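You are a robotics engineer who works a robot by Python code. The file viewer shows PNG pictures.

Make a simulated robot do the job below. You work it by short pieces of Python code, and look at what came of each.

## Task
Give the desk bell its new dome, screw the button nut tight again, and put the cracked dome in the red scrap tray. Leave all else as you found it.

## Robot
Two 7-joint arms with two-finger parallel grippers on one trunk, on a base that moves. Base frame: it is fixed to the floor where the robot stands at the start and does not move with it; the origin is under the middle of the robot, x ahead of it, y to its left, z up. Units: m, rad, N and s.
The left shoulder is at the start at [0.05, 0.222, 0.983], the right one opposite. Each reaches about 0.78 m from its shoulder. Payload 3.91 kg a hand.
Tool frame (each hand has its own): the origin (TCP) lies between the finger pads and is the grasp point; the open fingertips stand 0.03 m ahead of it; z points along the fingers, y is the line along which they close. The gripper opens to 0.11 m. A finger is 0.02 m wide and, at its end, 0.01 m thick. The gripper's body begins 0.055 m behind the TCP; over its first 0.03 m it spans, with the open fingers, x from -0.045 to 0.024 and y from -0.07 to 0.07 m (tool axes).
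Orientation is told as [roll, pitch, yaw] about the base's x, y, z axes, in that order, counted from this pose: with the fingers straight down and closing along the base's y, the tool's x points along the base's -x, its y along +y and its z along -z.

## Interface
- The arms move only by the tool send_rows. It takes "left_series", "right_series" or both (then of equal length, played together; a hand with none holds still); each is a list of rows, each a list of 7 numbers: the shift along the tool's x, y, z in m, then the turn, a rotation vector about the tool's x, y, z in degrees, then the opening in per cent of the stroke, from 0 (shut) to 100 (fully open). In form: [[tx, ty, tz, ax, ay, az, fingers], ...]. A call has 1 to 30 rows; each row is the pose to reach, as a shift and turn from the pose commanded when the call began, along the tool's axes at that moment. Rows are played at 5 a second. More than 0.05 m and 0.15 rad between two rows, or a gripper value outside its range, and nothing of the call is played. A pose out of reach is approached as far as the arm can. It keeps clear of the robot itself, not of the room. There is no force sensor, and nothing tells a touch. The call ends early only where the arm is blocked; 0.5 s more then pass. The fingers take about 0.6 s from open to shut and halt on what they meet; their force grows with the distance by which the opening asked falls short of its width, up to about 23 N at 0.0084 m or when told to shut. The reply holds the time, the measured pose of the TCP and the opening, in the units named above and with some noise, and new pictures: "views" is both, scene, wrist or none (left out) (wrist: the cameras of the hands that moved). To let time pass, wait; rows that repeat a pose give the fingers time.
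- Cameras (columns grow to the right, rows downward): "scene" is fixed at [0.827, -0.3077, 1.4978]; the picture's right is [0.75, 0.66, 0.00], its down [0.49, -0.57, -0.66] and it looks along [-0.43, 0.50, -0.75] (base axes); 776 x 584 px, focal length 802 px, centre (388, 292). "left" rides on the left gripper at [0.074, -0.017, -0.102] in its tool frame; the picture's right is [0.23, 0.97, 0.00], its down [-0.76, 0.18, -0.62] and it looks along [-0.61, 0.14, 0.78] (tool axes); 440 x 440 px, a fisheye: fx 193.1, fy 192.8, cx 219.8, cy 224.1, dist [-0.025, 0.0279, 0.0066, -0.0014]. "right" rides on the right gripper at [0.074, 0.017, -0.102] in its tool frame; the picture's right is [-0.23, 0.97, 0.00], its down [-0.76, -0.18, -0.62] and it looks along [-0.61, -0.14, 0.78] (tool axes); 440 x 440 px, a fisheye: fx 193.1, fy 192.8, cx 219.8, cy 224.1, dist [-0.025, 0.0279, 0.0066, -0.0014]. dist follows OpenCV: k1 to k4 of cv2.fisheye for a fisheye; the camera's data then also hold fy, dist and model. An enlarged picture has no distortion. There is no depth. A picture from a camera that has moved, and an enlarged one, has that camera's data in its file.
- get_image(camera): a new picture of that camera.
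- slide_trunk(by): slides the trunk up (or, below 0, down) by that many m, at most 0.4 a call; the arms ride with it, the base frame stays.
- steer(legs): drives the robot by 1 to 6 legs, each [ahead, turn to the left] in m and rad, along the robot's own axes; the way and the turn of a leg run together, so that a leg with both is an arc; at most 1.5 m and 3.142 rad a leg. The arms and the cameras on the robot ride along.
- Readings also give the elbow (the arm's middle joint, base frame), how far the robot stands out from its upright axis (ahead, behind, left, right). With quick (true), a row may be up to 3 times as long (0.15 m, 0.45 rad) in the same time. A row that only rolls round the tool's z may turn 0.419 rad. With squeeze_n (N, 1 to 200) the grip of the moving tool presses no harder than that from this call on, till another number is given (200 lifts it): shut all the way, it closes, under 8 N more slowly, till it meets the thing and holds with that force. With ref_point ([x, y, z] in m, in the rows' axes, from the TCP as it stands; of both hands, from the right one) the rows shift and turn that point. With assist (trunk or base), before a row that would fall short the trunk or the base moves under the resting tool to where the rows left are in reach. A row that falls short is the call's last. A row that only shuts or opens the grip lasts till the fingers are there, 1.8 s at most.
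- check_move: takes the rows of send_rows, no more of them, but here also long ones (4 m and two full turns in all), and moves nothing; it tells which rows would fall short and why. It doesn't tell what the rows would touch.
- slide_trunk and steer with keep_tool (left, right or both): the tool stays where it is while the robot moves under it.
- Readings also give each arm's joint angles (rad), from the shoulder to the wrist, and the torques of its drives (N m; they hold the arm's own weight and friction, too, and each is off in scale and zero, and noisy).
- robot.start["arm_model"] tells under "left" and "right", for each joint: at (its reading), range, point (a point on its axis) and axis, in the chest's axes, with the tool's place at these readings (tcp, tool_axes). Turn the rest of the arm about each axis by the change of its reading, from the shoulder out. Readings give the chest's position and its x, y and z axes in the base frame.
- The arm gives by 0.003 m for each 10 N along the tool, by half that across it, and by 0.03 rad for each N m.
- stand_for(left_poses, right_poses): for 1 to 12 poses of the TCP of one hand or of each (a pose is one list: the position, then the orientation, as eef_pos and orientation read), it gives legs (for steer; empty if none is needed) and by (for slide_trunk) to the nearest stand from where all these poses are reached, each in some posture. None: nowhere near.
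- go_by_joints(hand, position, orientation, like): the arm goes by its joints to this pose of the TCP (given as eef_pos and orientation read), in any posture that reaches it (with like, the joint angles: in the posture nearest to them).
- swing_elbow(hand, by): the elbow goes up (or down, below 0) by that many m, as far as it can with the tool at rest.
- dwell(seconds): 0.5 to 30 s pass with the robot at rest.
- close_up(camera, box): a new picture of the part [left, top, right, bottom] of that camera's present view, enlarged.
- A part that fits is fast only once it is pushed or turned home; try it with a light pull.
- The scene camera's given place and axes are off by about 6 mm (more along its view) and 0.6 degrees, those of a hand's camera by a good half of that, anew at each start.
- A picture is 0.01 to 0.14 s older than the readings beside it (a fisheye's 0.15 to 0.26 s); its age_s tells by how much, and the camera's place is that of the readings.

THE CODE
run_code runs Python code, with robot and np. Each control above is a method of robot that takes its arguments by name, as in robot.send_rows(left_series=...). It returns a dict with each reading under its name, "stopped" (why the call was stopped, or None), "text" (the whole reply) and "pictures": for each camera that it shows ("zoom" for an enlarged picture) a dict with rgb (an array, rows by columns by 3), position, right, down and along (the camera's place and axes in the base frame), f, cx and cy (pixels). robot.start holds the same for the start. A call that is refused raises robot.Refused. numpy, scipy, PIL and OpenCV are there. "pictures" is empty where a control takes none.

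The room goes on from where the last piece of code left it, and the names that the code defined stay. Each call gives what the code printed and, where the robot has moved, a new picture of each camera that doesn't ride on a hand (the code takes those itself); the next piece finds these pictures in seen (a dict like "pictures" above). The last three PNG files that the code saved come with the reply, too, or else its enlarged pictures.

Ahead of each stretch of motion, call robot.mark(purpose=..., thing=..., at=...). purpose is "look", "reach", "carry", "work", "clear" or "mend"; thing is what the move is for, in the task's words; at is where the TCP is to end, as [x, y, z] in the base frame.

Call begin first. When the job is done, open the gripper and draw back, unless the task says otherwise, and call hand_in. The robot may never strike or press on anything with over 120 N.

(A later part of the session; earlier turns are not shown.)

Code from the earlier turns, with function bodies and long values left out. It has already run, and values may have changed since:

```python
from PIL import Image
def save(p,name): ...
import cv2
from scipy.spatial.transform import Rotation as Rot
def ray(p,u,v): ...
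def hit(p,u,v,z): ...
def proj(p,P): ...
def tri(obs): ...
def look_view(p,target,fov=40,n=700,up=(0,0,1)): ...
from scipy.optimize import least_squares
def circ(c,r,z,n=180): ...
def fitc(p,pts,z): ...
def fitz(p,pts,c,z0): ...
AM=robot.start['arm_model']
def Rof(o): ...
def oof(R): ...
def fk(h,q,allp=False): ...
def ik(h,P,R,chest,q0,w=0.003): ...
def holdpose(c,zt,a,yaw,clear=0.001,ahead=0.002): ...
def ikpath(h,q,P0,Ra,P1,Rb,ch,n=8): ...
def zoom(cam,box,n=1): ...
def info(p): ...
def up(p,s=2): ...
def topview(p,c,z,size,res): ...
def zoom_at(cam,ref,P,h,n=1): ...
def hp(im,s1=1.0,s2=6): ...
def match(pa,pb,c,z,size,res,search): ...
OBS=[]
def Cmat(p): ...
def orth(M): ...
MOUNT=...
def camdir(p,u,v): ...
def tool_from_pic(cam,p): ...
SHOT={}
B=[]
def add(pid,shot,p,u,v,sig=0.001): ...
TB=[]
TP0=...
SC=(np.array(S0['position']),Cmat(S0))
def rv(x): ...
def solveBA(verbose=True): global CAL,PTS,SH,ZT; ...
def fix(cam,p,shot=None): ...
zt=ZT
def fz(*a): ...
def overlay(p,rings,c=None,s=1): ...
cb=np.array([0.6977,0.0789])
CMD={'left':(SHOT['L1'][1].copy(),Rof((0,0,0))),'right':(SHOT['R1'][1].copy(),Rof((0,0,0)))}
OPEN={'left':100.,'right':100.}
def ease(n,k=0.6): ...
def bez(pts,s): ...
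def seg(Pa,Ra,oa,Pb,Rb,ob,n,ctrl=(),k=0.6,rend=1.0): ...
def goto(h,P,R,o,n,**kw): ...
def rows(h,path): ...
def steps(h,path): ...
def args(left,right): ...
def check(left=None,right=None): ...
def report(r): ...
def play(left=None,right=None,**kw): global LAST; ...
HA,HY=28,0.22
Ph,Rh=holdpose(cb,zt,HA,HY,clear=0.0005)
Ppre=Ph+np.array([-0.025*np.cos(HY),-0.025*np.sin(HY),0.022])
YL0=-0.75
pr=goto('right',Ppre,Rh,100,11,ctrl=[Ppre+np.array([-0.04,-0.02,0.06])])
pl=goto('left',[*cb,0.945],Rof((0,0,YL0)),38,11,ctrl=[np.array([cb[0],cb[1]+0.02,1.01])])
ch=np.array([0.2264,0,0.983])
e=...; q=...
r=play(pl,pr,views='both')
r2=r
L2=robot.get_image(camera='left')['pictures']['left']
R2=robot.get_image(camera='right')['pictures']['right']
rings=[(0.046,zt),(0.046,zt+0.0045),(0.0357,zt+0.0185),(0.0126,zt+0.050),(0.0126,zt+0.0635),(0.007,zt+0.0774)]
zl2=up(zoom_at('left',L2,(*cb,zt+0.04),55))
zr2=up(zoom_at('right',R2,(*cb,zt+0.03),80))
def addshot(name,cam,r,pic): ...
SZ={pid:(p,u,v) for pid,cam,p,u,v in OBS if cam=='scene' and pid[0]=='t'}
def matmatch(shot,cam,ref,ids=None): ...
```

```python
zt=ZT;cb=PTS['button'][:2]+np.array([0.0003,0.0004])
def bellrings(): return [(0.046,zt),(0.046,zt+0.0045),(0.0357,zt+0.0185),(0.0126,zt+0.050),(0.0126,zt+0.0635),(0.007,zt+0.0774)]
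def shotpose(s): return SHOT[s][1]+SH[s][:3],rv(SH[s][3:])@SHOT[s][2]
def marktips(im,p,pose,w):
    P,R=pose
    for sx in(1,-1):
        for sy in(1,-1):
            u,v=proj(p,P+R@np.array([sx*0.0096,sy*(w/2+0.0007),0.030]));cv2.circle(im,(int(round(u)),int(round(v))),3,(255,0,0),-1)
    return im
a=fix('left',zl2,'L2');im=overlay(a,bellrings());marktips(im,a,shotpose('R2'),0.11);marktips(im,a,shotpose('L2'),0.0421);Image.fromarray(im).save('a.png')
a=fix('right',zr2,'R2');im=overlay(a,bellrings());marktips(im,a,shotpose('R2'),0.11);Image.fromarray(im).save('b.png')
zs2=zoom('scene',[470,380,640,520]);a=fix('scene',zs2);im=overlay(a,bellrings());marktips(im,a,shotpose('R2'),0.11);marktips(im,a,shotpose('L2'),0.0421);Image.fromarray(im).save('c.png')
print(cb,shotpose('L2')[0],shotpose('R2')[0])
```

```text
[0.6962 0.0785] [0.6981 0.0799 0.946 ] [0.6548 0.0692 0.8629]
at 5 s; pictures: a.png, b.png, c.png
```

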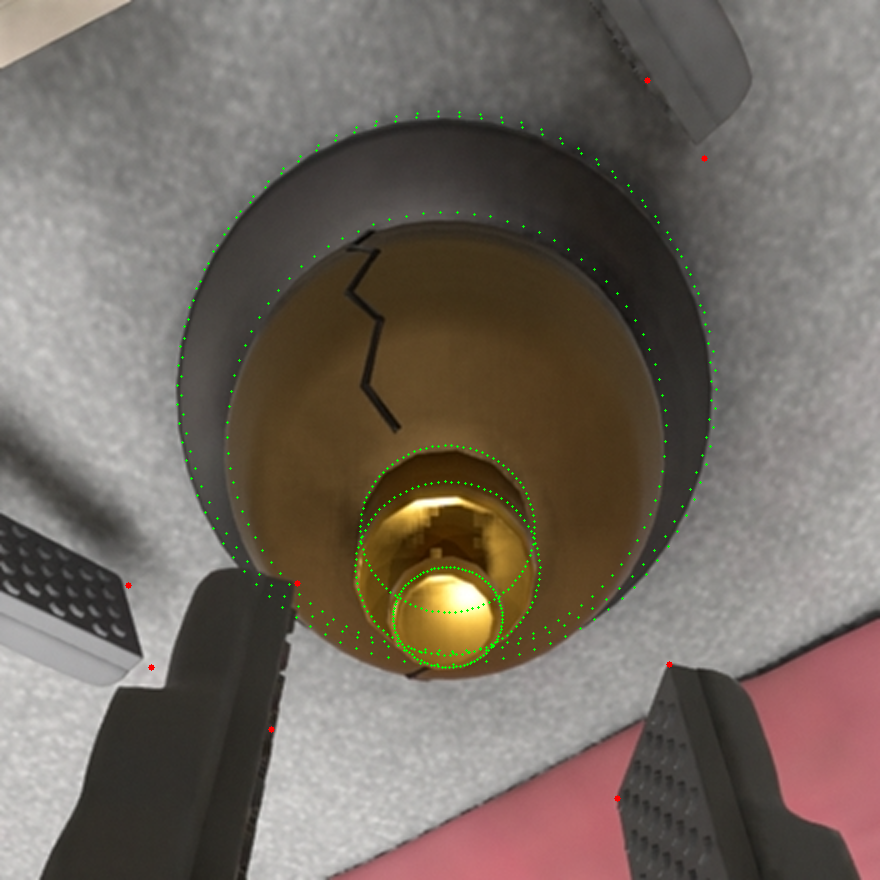

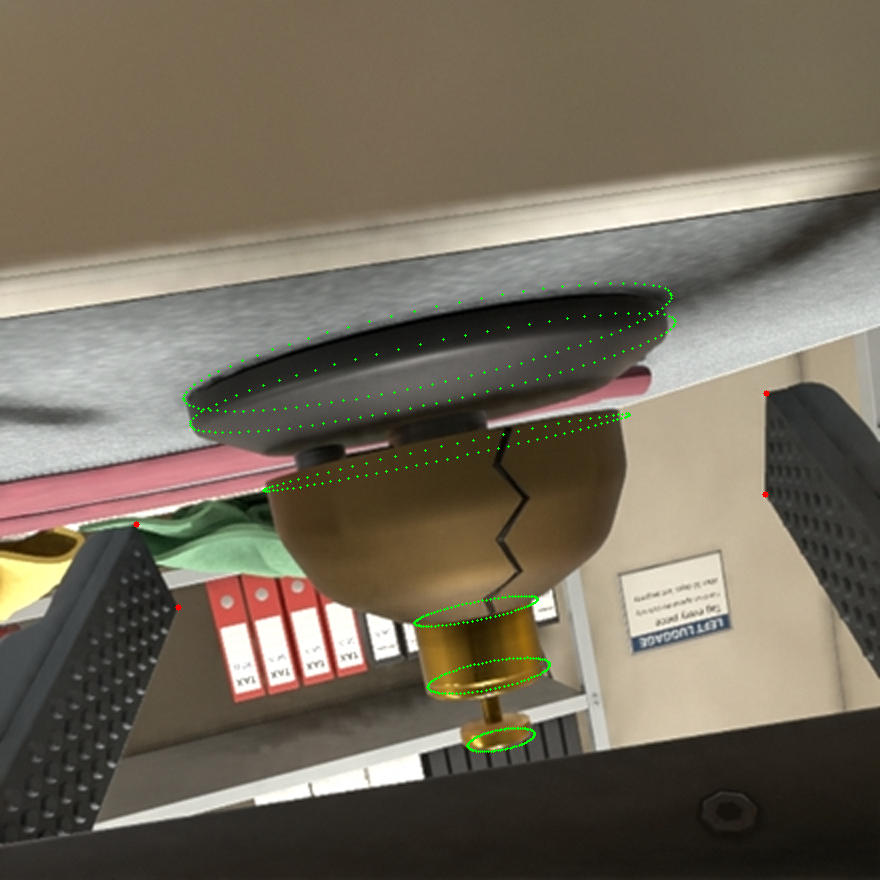

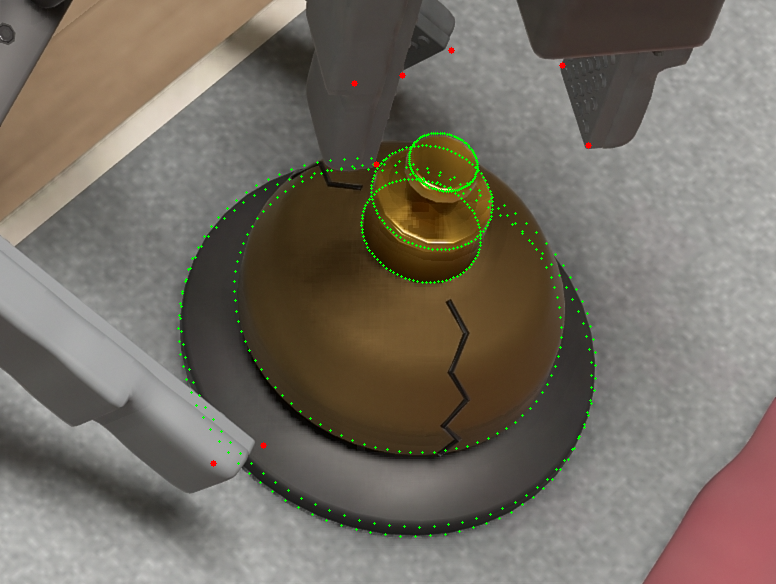

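```python
XB=[]
def addx(obs_shot,cam,p,tshot,w,uv,sig):
    pf=fix(cam,p,None if cam=='scene' else obs_shot);P,R=shotpose(tshot);best=None
    for sx in(1,-1):
        for sy in(1,-1):
            d=np.linalg.norm(proj(pf,P+R@np.array([sx*0.0096,sy*(w/2+0.0007),0.030]))-uv)
            if best is None or d<best[0]:best=(d,sx,sy)
    XB.append((obs_shot,tshot,best[1],best[2],w,camdir(p,*uv),sig))
for uv in [(143,660),(120,573),(697,143)]: addx('L2','left',zl2,'R2',0.11,uv,0.0015)
addx('S','scene',zs2,'R2',0.11,(255,443),0.0007)
for uv in [(562,64),(587,147),(376,165)]: addx('S','scene',zs2,'L2',0.0421,uv,0.0007)
import inspect
def solveBA(verbose=True):
    global CAL,PTS,SH,ZT,TIP
    pids=sorted({b[0] for b in B});pids=[p for p in pids if sum(b[0]==p for b in B)>1]
    shots=list(SHOT);tps=list(TP0)
    def toolpose(s,sh): return SHOT[s][1]+sh[s][:3],rv(sh[s][3:])@SHOT[s][2]
    def campose(s,cal,sh):
        if s=='S': return SC[0]+cal['scene'][:3],SC[1]@rv(cal['scene'][3:])
        cam=SHOT[s][0];P,R=toolpose(s,sh)
        t,M=MOUNT[cam];return P+R@(t+cal[cam][:3]),R@M@rv(cal[cam][3:])
    z6={k:np.zeros(6) for k in ['left','right','scene']+shots}
    X0=[]
    for p in pids:
        A=np.zeros((3,3));bb=np.zeros(3)
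        for b in B:
            if b[0]==p:
                o,C=campose(b[1],z6,z6);d=C@b[2];M=np.eye(3)-np.outer(d,d);A+=M;bb+=M@o
        X0.append(np.linalg.solve(A,bb))
    x0=np.r_[np.zeros(18+6*len(shots)),np.ravel([TP0[k][0] for k in tps]),np.ravel(X0),0.82]
    def unpack(x):
        cal={k:x[6*i:6*i+6] for i,k in enumerate(['left','right','scene'])};n=18
        sh={k:x[n+6*i:n+6*i+6] for i,k in enumerate(shots)};n+=6*len(shots)
        tp={k:x[n+3*i:n+3*i+3] for i,k in enumerate(tps)};n+=3*len(tps)
        pt={k:x[n+3*i:n+3*i+3] for i,k in enumerate(pids)}
        return cal,sh,tp,pt,x[-1]
    Bs=[b for b in B if b[0] in pids]
    def f(x):
        cal,sh,tp,pt,z=unpack(x);res=[]
        cp={s:campose(s,cal,sh) for s in shots+['S']}
        for pid,s,d,sig in Bs:
            o,C=cp[s];e=C.T@(pt[pid]-o);res.append((e/np.linalg.norm(e)-d)/sig)
        for s,ts,sx,sy,w,d,sig in XB:
            P,R=toolpose(ts,sh);X=P+R@((tp['tip']+[0,w/2-0.055,0])*[sx,sy,1])
            o,C=cp[s];e=C.T@(X-o);res.append((e/np.linalg.norm(e)-d)/sig)
        for nm,sx,sy,cam,d in TB:
            t,M=MOUNT[cam];e=(M@rv(cal[cam][3:])).T@(tp[nm]*[sx,sy,1]-t-cal[cam][:3]);res.append((e/np.linalg.norm(e)-d)/0.002)
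        for k in ['left','right']: res.append(cal[k]/np.r_[[0.0025]*3,[0.005]*3])
        res.append(cal['scene']/np.r_[[0.006]*3,[0.008]*3])
        for s in shots: res.append(sh[s]/np.r_[[SHOT[s][3]]*3,[SHOT[s][4]]*3])
        for k in tps: res.append((tp[k]-TP0[k][0])/TP0[k][1])
        for k in pids:
            if k[0]=='t': res.append([(pt[k][2]-z)/0.0001])
            if k[0]=='f': res.append([pt[k][2]/0.001])
        return np.concatenate(res)
    s=least_squares(f,x0,x_scale=0.001,loss='soft_l1',f_scale=2)
    CAL,SH,tp,PTS,ZT=unpack(s.x);TIP=tp['tip']
    cov=np.linalg.inv(s.jac.T@s.jac);sd=unpack(np.sqrt(np.diag(cov)))
    if verbose:
        print('cost',s.cost,'n',len(s.fun),'max',np.abs(s.fun).max())
        for k in CAL: print(k,CAL[k]*1000,'+-',(sd[0][k]*1000).round(1))
        print(tp);print('zt',ZT,sd[4]);print('button',PTS['button'],sd[3]['button'])
        for k in SH: print(k,(SH[k]*1000).round(1),shotpose(k)[0])
    return s
for k in SHOT: SHOT[k]=(*SHOT[k][:3],0.001,0.002)
TP0['tip']=([0.0097,0.0555,0.030],[0.0005,0.0005,0.0007])
s=solveBA()
zt=ZT;cb=PTS['button'][:2]+np.array([0.0003,0.0004])
a=fix('left',zl2,'L2');im=overlay(a,bellrings());marktips(im,a,shotpose('R2'),0.11);marktips(im,a,shotpose('L2'),0.0421);Image.fromarray(im).save('a.png')
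a=fix('right',zr2,'R2');im=overlay(a,bellrings());marktips(im,a,shotpose('R2'),0.11);Image.fromarray(im).save('b.png')
```

```text
cost 24.1492142850281 n 382 max 1.8654513383695537
left [ 0.5648 -2.9729 -2.7266 -3.9778  8.5619 -1.752 ] +- [0.4 0.3 0.8 2.  1.7 1.5]
right [ 3.4093 -1.9876 -4.6636  8.5176  2.048  -0.7273] +- [0.4 0.3 0.8 2.3 1.7 1.5]
scene [-5.4191  4.7176 -1.9433 -9.8461 -0.1488 -2.6964] +- [2.2 1.8 2.2 3.  2.5 1.9]
{'tip': array([0.0097, 0.0558, 0.0299]), 's1': array([ 0.0229,  0.0253, -0.0639]), 's2': array([ 0.0235,  0.0458, -0.0643]), 'led': array([ 0.0242,  0.0065, -0.0879])}
zt 0.8202635795776309 0.0007948556537413118
button [0.6965 0.078  0.8977] [0.0006 0.0006 0.0008]
L1 [ 1.4 -0.2  0.  -0.6  0.  -1.4] [0.6609 0.2648 1.0156]
R1 [-0.1 -0.4  0.3  0.8 -0.8 -0.1] [ 0.6186 -0.092   1.0208]
L2 [0.2 0.8 0.4 1.2 0.6 2.6] [0.6987 0.0797 0.946 ]
R2 [-1.2 -0.2 -1.1  0.1  0.3  0. ] [0.6536 0.0688 0.8626]
at 5 s; pictures: a.png, b.png
```

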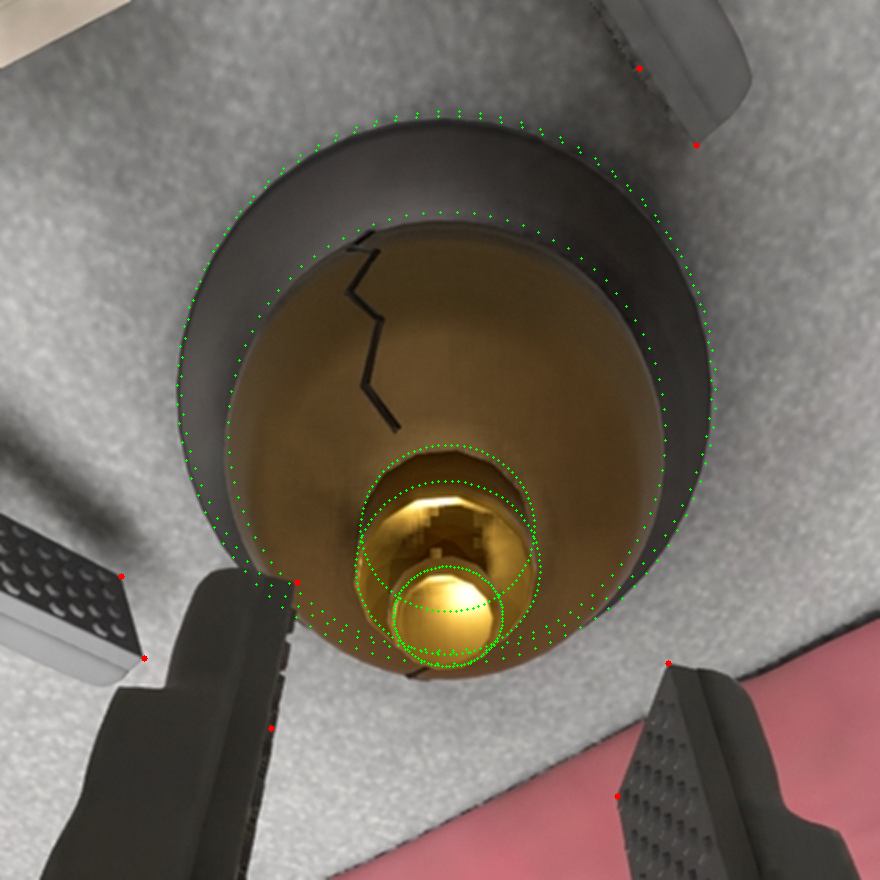

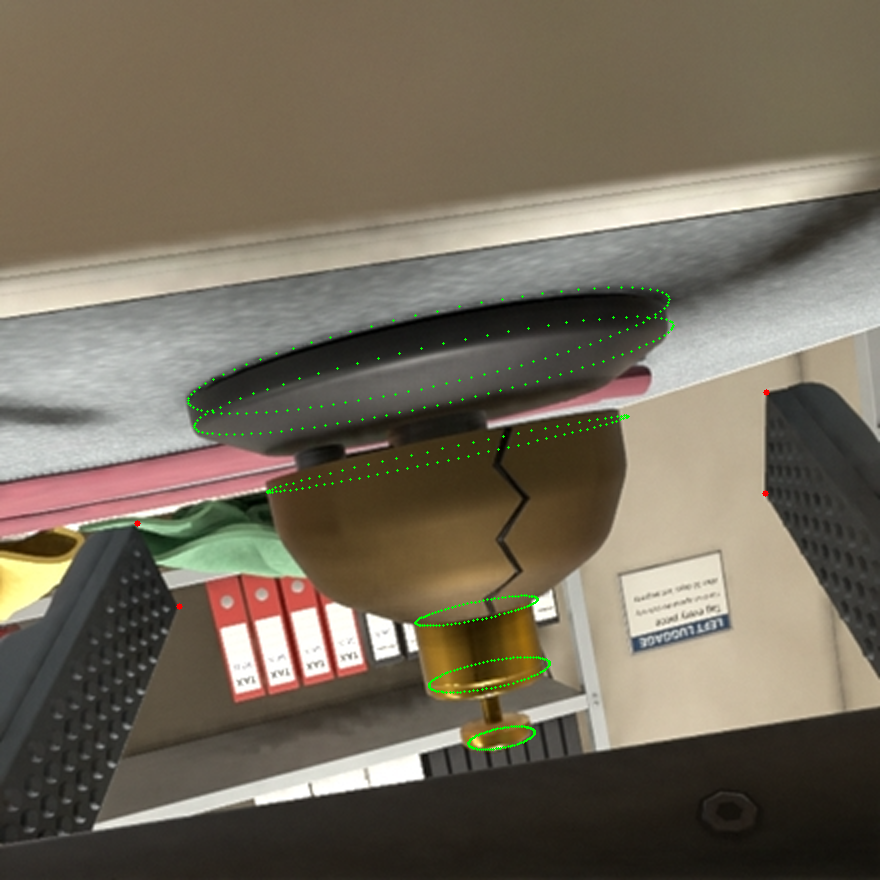

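```python
cb=np.array([0.6968,0.0783]);zt=0.8203
CMD['left']=(shotpose('L2')[0].copy(),CMD['left'][1]);CMD['right']=(shotpose('R2')[0].copy(),CMD['right'][1])
Ph,Rh=holdpose(cb,zt,HA,HY,clear=0.001)
ZN=zt+0.0828
pr=goto('right',Ph,Rh,96,5,ctrl=[Ph+[0,0,0.008]])+[(Ph,Rh,70)]*2
pl=goto('left',[*cb,ZN],Rof((0,0,YL0)),34,7)
robot.mark(purpose='reach',thing='desk bell base and button nut',at=[float(x) for x in Ph])
r=play(pl,pr,views='none');r3=r
L3=robot.get_image(camera='left')['pictures']['left'];R3=robot.get_image(camera='right')['pictures']['right']
print(tool_from_pic('left',L3)[0],tool_from_pic('right',R3)[0])
zl3=up(zoom_at('left',L3,(*cb,zt+0.05),60));zr3=up(zoom_at('right',R3,(*cb,zt+0.025),90))
Image.fromarray(overlay(fix('left',zl3,CMD['left']),bellrings())).save('a.png');Image.fromarray(overlay(fix('right',zr3,CMD['right']),bellrings())).save('b.png')
zs3=zoom('scene',[470,380,640,520]);Image.fromarray(overlay(fix('scene',zs3),bellrings())).save('c.png')
```

```text
t 6.4 stopped None chest [0.2278, -0.0008, 0.9843]
left [0.6952 0.0783 0.9012] [0.001, 0.0, -0.752] w 0.0384 err mm [-1.6  0.  -1.9] mrad [ 1. -1. -2.]
   q [1.888, 0.408, -1.663, 1.494, -1.285, 1.63, -2.812] tau [14.46, 0.17, 7.09, -1.71, 0.04, -0.07, -0.07]
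right [0.6786 0.0738 0.8458] [-0.002, -1.081, 0.223] w 0.0896 err mm [ 1.1 -0.2  1.6] mrad [-1.  1.  1.]
   q [1.812, 0.066, -1.936, 1.977, -2.574, 1.426, -1.182] tau [11.93, 2.6, 6.01, -0.91, -0.74, 0.44, -0.07]
[0.6971 0.0778 0.9029] [0.6783 0.0737 0.8443]
at 6 s; pictures: scene, a.png, b.png, c.png
```

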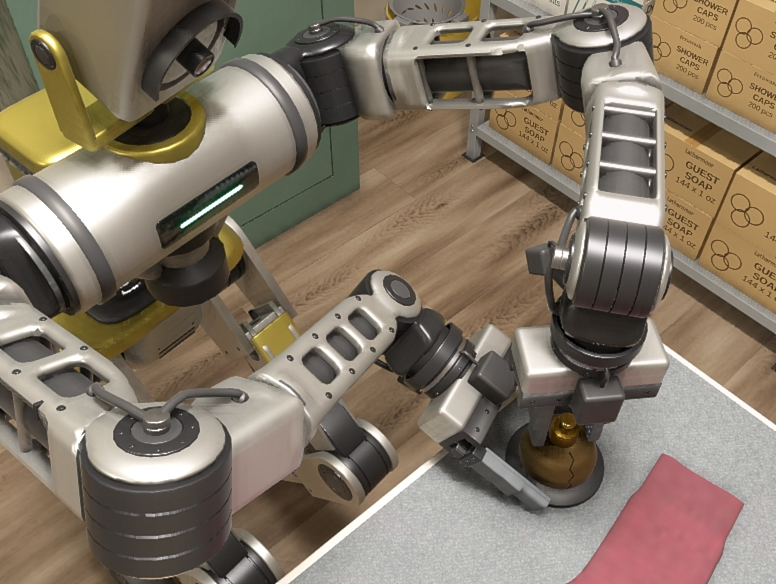

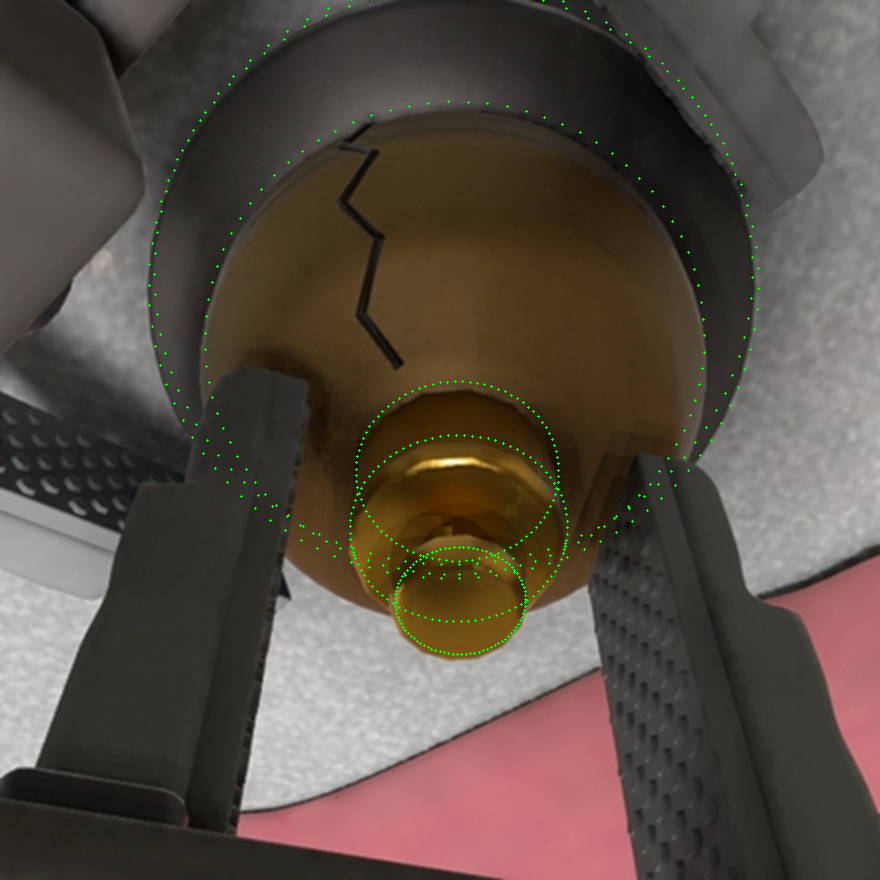

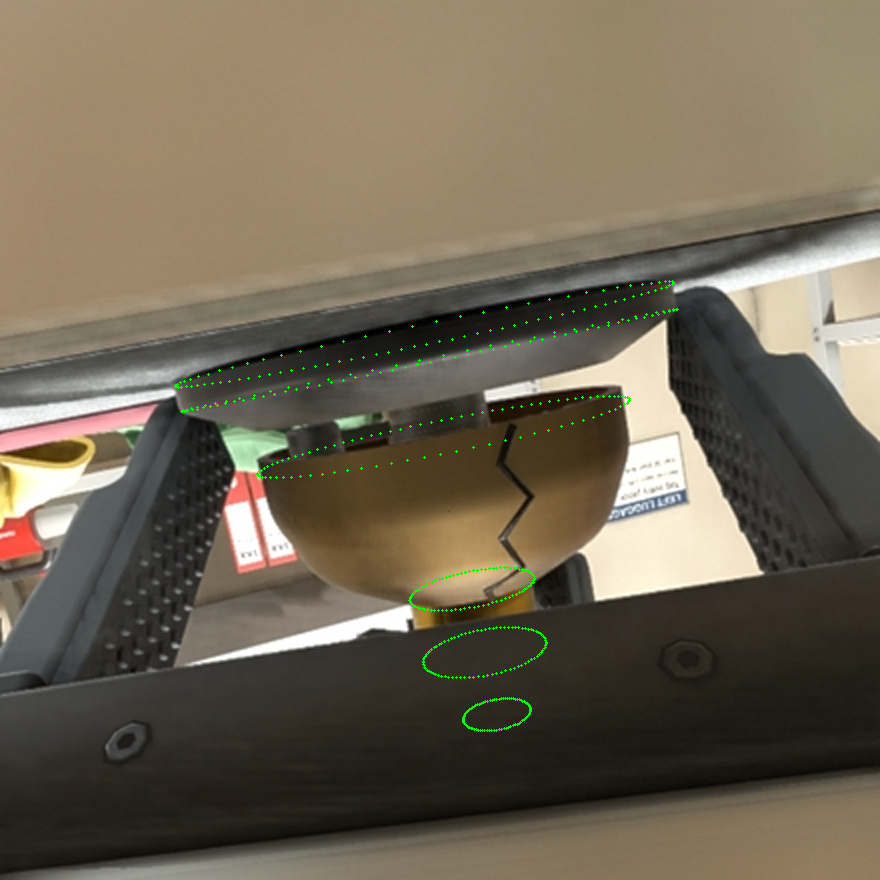

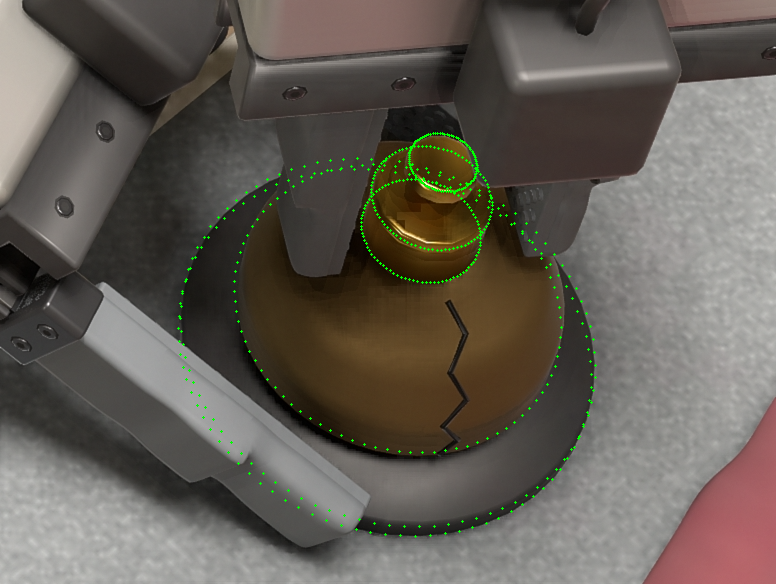

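```python
def rollpath(P0,y0,y1,dz,o,n,k=0.35):
    return [(np.array(P0)+[0,0,dz*s],Rof((0,0,y0+(y1-y0)*s)),o) for s in ease(n,k)]
P0=CMD['left'][0].copy()
pl=[(P0,CMD['left'][1],10)]+rollpath(P0,YL0,YL0+5.6,0.0015,10,17)
check(pl)
print(np.round(rows('left',pl),4))
pl2=[(P0,CMD['left'][1],10)]+rollpath(P0,YL0,YL0+6.2,0.0015,10,19)
check(pl2)
```

```text
left 18 rows, steps [0.    0.387]
every row is in reach
[[   0.        0.        0.        0.        0.        0.       10.    ]
 [   0.        0.       -0.0001    0.        0.      -13.3881   10.    ]
 [   0.        0.       -0.0001    0.        0.      -28.8333   10.    ]
 [   0.        0.       -0.0002    0.        0.      -46.0615   10.    ]
 [   0.        0.       -0.0003    0.        0.      -64.7982   10.    ]
 [   0.        0.       -0.0004    0.        0.      -84.7693   10.    ]
 [   0.        0.       -0.0005   -0.       -0.     -105.7004   10.    ]
 [   0.        0.       -0.0006   -0.       -0.     -127.3172   10.    ]
 [   0.        0.       -0.0007   -0.       -0.     -149.3455   10.    ]
 [   0.        0.       -0.0008   -0.       -0.     -171.5109   10.    ]
 [   0.        0.       -0.0009   -0.       -0.     -193.5391   10.    ]
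 [   0.        0.       -0.001    -0.       -0.     -215.156    10.    ]
 [   0.        0.       -0.0011   -0.       -0.     -236.0871   10.    ]
 [   0.        0.       -0.0012   -0.       -0.     -256.0581   10.    ]
 [   0.        0.       -0.0013   -0.       -0.     -274.7949   10.    ]
 [   0.        0.       -0.0014   -0.       -0.     -292.023    10.    ]
 [   0.        0.       -0.0014   -0.       -0.     -307.4683   10.    ]
 [   0.        0.       -0.0015   -0.       -0.     -320.8564   10.    ]]
left 20 rows, steps [0.    0.383]
every row is in reach
at 6 s; pictures: scene
```

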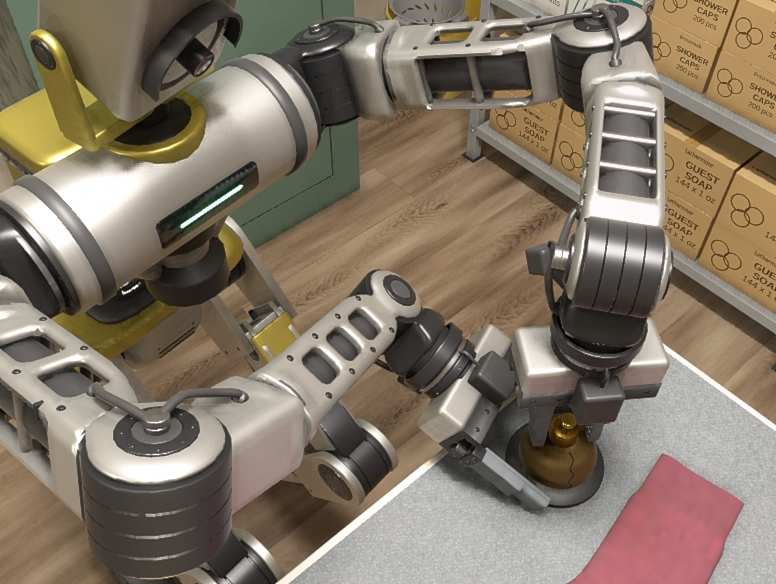

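```python
robot.mark(purpose='work',thing='button nut',at=[float(x) for x in P0])
YL=YL0+2.2
pl=[(P0,CMD['left'][1],10)]+rollpath(P0,YL0,YL0+2.2,0.0007,10,8,k=0.5)
r=play(pl,None,views='none')
def looks(tag=''):
    global Lc,Rc,zlc,zrc,zsc
    Lc=robot.get_image(camera='left')['pictures']['left'];Rc=robot.get_image(camera='right')['pictures']['right']
    print('from pics',tool_from_pic('left',Lc)[0],tool_from_pic('right',Rc)[0])
    zlc=up(zoom('left',[152,150,272,270]));zrc=up(zoom_at('right',Rc,(*cb,zt+0.035),70));zsc=zoom('scene',[495,395,615,515])
    save(zlc,'a.png');save(zrc,'b.png');save(zsc,'c.png')
looks()
```

```text
t 8.8 stopped None chest [0.2283, -0.0003, 0.9825]
left [0.6977 0.0768 0.9021] [-0.001, 0.001, 1.453] w 0.024 err mm [ 0.9 -1.5 -1.7] mrad [-1. -1.  3.]
   q [2.054, 0.377, -1.894, 1.491, -1.112, 1.485, -0.67] tau [13.92, -0.07, 6.03, -2.23, 0.29, 0.5, -0.04]
right [0.6786 0.0738 0.8458] [-0.002, -1.081, 0.225] w 0.0896 err mm [ 1.1 -0.2  1.6] mrad [-1.  1.  3.]
   q [1.815, 0.066, -1.934, 1.979, -2.569, 1.428, -1.185] tau [11.76, 3.33, 5.9, -1.04, -0.85, 0.58, 0.0]
from pics [0.6967 0.0768 0.9026] [0.6783 0.0738 0.8444]
at 9 s; pictures: scene, a.png, b.png, c.png
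```

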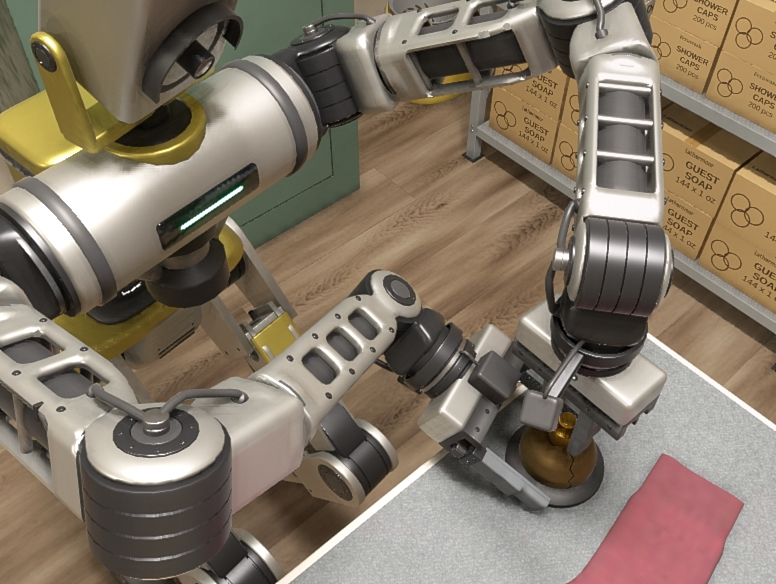

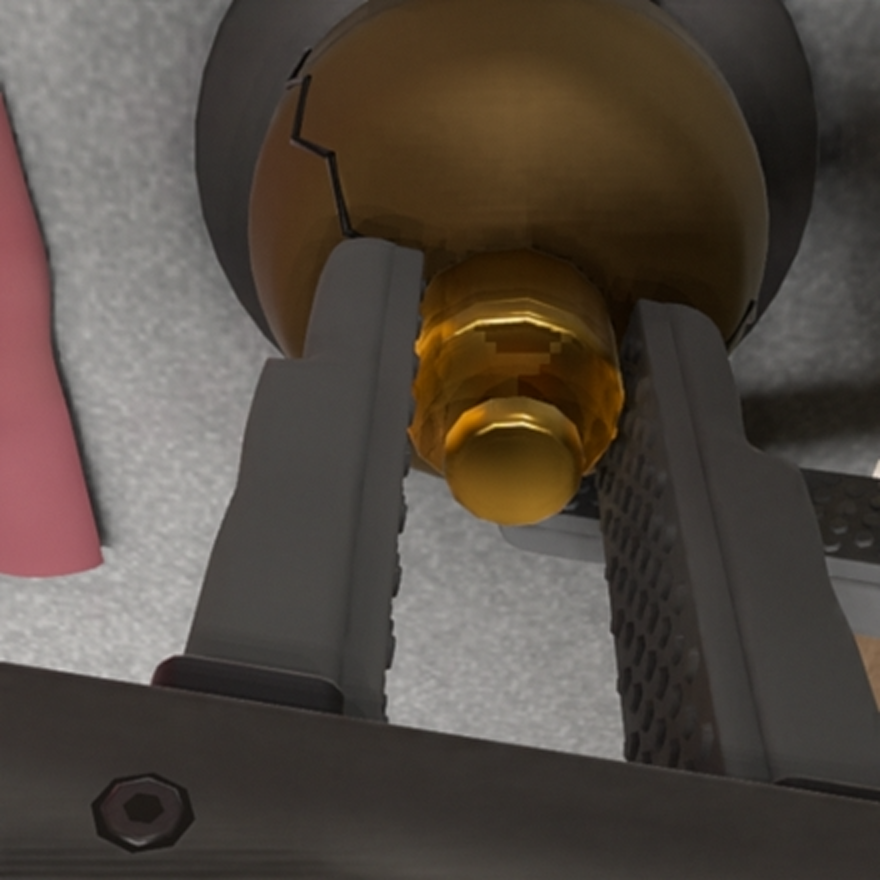

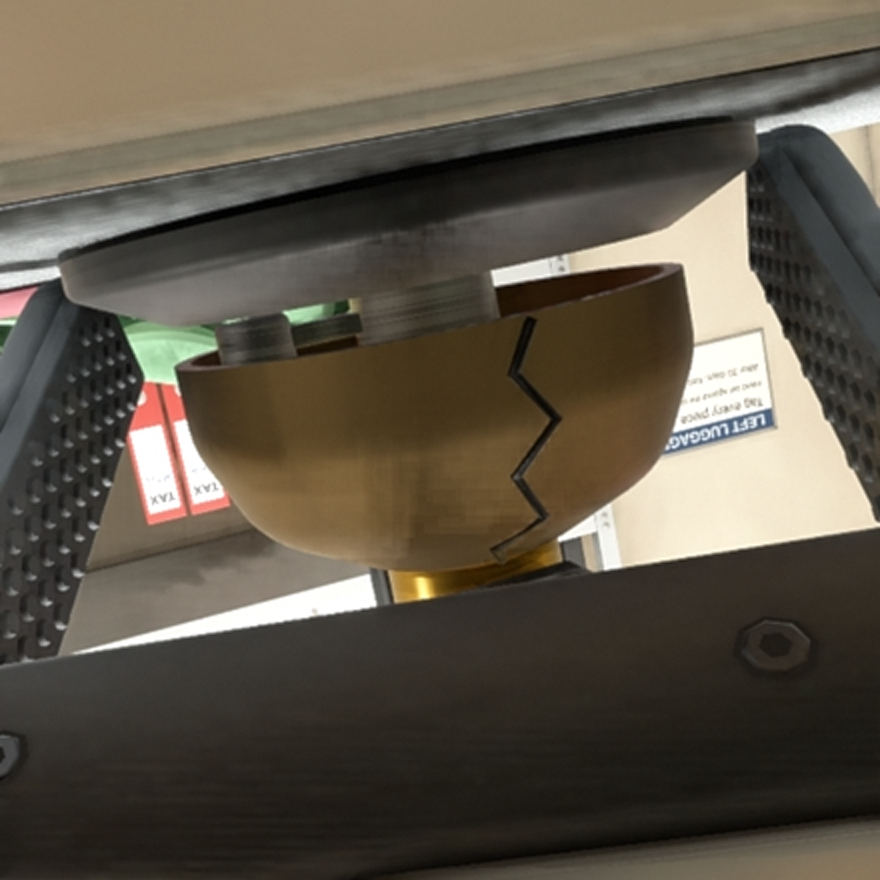

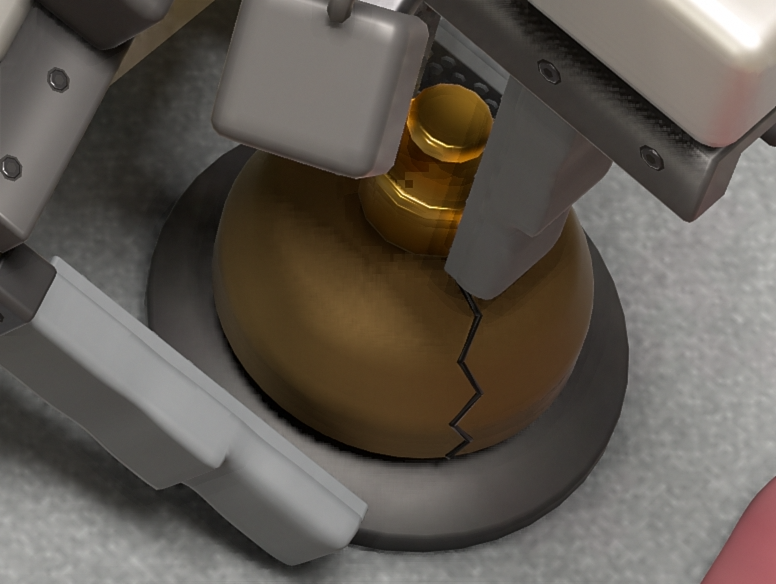

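```python
def rewarp(p,ref):
    H,W=ref['rgb'].shape[:2];U,V=np.meshgrid(np.arange(W),np.arange(H))
    u=((U-ref['cx'])/ref['f']*p['f']+p['cx']).astype('float32');v=((V-ref['cy'])/ref['f']*p['f']+p['cy']).astype('float32')
    return cv2.remap(np.asarray(p['rgb']).astype('uint8'),u,v,cv2.INTER_CUBIC)
NB=[535,405,595,455]
zn=zoom('scene',NB,3);info(zn)
def grid(im,st=50):
    im=np.ascontiguousarray(im).copy()
    for x in range(0,im.shape[1],st):
        for y in range(0,im.shape[0],st): cv2.circle(im,(x,y),2,(0,255,255),-1)
    return im
Image.fromarray(np.hstack([grid(rewarp(zs3,zn))[:,150:650],grid(zn['rgb'])[:,150:650]])).save('a.png')
znf=fix('scene',zn);print(proj(znf,np.array([*cb,zt+0.0774])),proj(znf,np.array([*cb,zt+0.0784])))
```

```text
{'position': array([ 0.827 , -0.3077,  1.4978]), 'right': array([0.7545, 0.6563, 0.    ]), 'down': array([ 0.4936, -0.5675, -0.659 ]), 'along': array([-0.4325,  0.4972, -0.7521]), 'f': 9370.4, 'cx': -1679.4, 'cy': -1319.8, 'age_s': 0.127} (584, 776, 3)
[423.8343 161.7135] [426.1562 154.5331]
at 9 s; pictures: a.png
```

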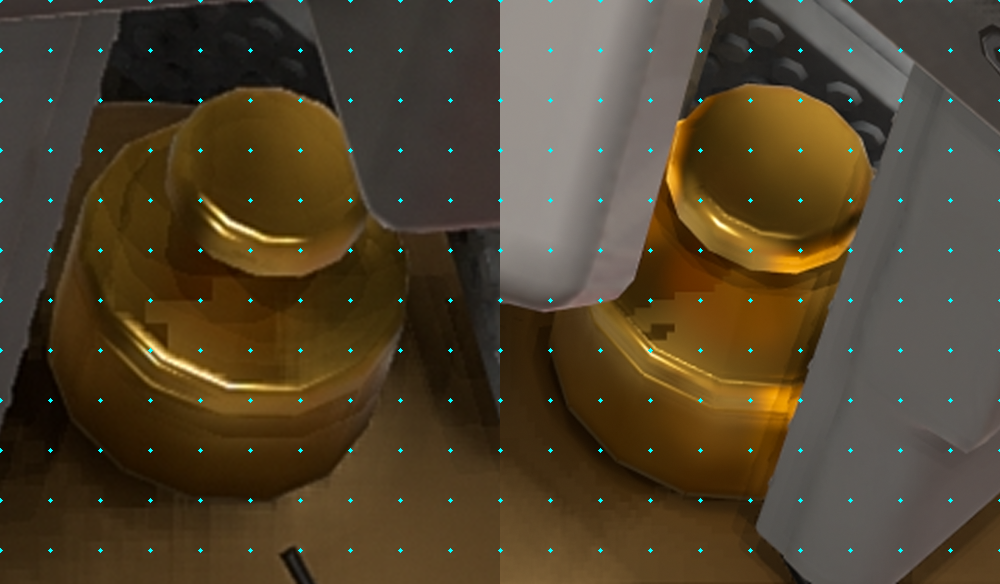

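```python
P1=CMD['left'][0].copy()
pl=rollpath(P1,YL,YL+3.5,0.0009,10,11,k=0.4);YL+=3.5
print(steps('left',pl))
r=play(pl,None,views='none')
looks()
zn0=zn;zn=zoom('scene',NB,3)
Image.fromarray(np.hstack([grid(rewarp(zs3,zn))[:,150:650],grid(zn['rgb'])[:,150:650]])).save('c.png')
```

```text
(np.float64(9.804658151757462e-05), 0.3812922614575505)
t 11.4 stopped None chest [0.227, 0.0001, 0.9838]
left [0.6947 0.0778 0.9034] [0.002, 0.001, -1.332] w 0.024 err mm [-2.1 -0.5 -1.3] mrad [ 1. -2.  1.]
   q [2.299, 0.246, -2.269, 1.496, -0.794, 1.258, 2.672] tau [13.3, -0.72, 5.87, -3.02, 0.65, -0.13, -0.02]
right [0.6784 0.0736 0.8459] [0.002, -1.08, 0.22] w 0.0896 err mm [ 0.9 -0.4  1.7] mrad [0. 2. 2.]
   q [1.812, 0.066, -1.936, 1.979, -2.573, 1.428, -1.182] tau [12.45, 2.93, 5.98, -0.99, -0.93, 0.36, -0.03]
from pics [0.697  0.0783 0.9035] [0.6781 0.0736 0.8444]
at 11 s; pictures: scene, a.png, b.png, c.png
```

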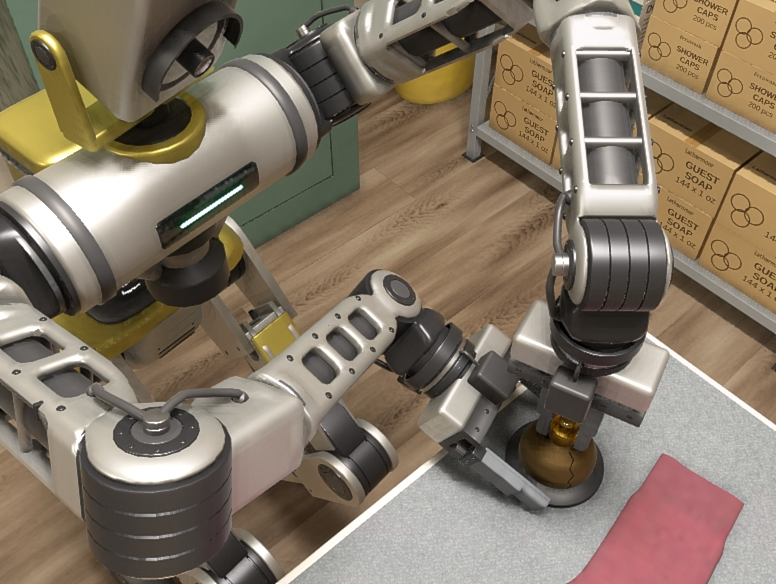

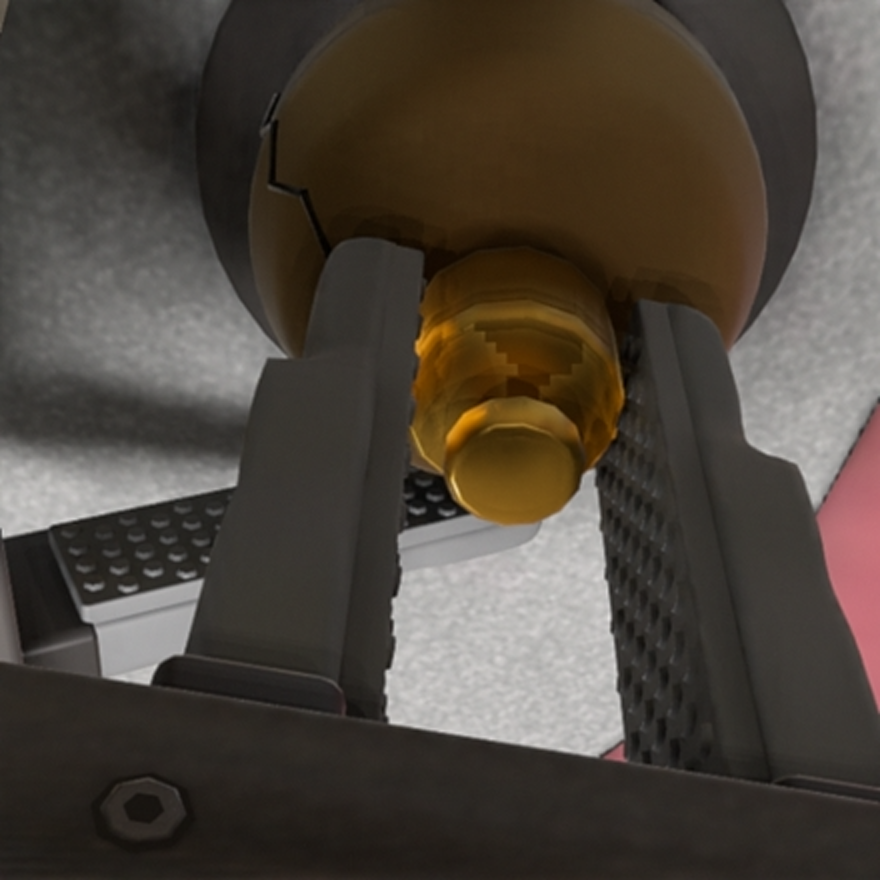

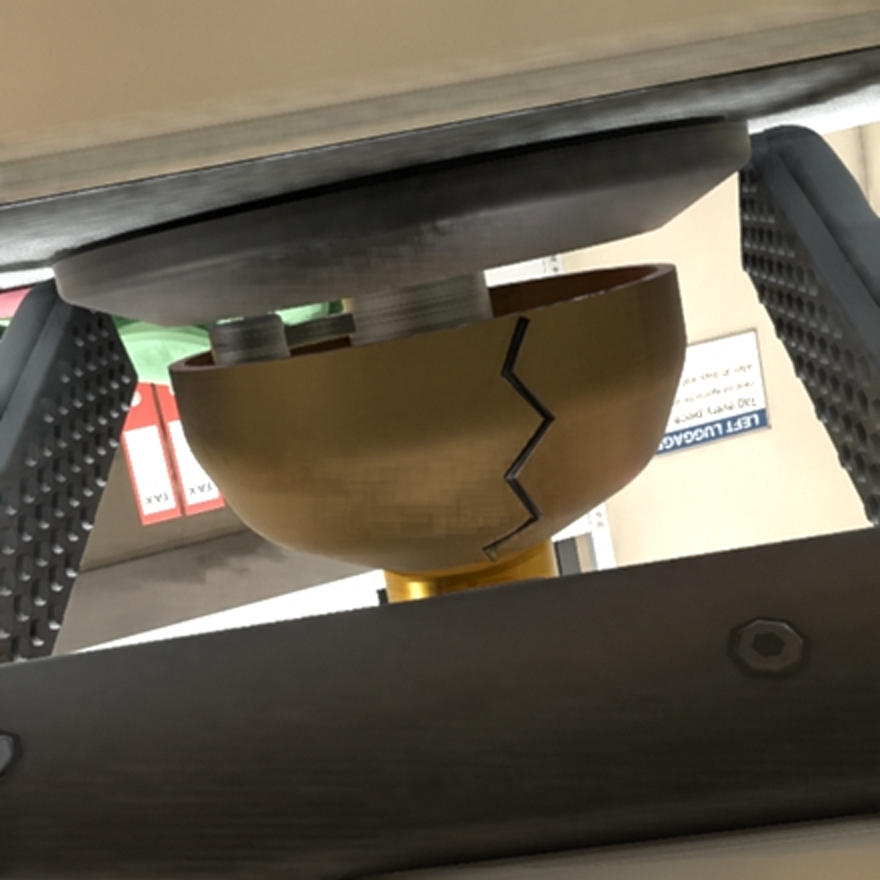

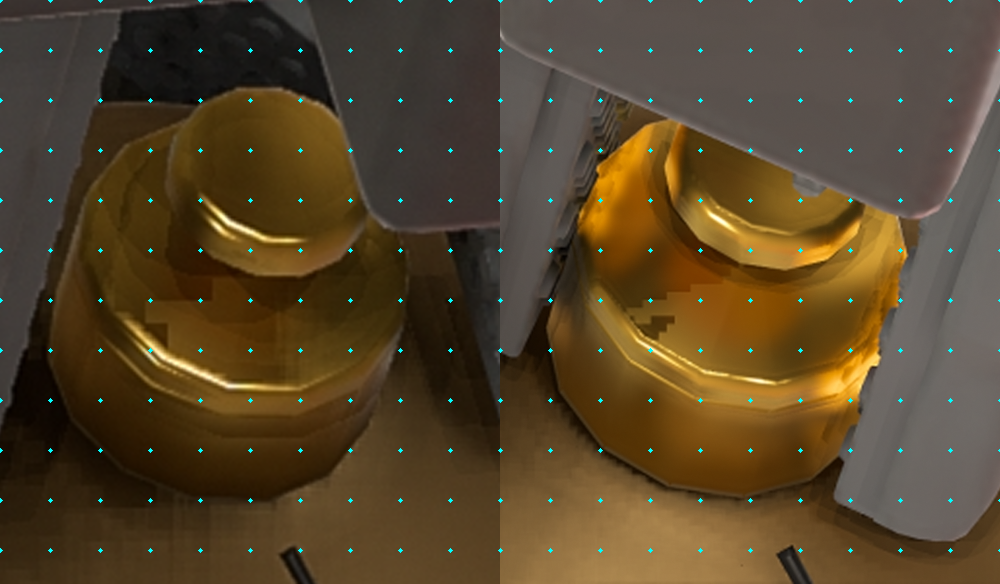

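```python
P2=CMD['left'][0].copy()
robot.mark(purpose='work',thing='button nut',at=[float(x) for x in P2+[0,0,0.002]])
r=play([(P2+[0,0,0.002],CMD['left'][1],10)],None,views='none')
zlp=zlc
looks()
zn1=zn;zn=zoom('scene',NB,3)
Image.fromarray(np.hstack([grid(zn1['rgb'])[:,150:650],grid(zn['rgb'])[:,150:650]])).save('c.png')
```

```text
t 11.7 stopped None chest [0.2272, 0.0001, 0.9837]
left [0.6946 0.0778 0.9034] [0.005, 0.001, -1.325] w 0.024 err mm [-2.2 -0.5 -3.3] mrad [ 2. -5.  8.]
   q [2.3, 0.246, -2.271, 1.497, -0.792, 1.257, 2.679] tau [15.08, -0.04, 6.61, -3.53, 0.55, 0.02, -0.01]
right [0.6784 0.0736 0.8459] [0.002, -1.08, 0.22] w 0.0896 err mm [ 0.9 -0.4  1.7] mrad [0. 2. 2.]
   q [1.812, 0.066, -1.934, 1.979, -2.573, 1.428, -1.182] tau [12.27, 2.49, 5.81, -1.39, -0.95, 0.3, -0.04]
from pics [0.6969 0.0778 0.9033] [0.6781 0.0736 0.8444]
at 12 s; pictures: scene, a.png, b.png, c.png
```

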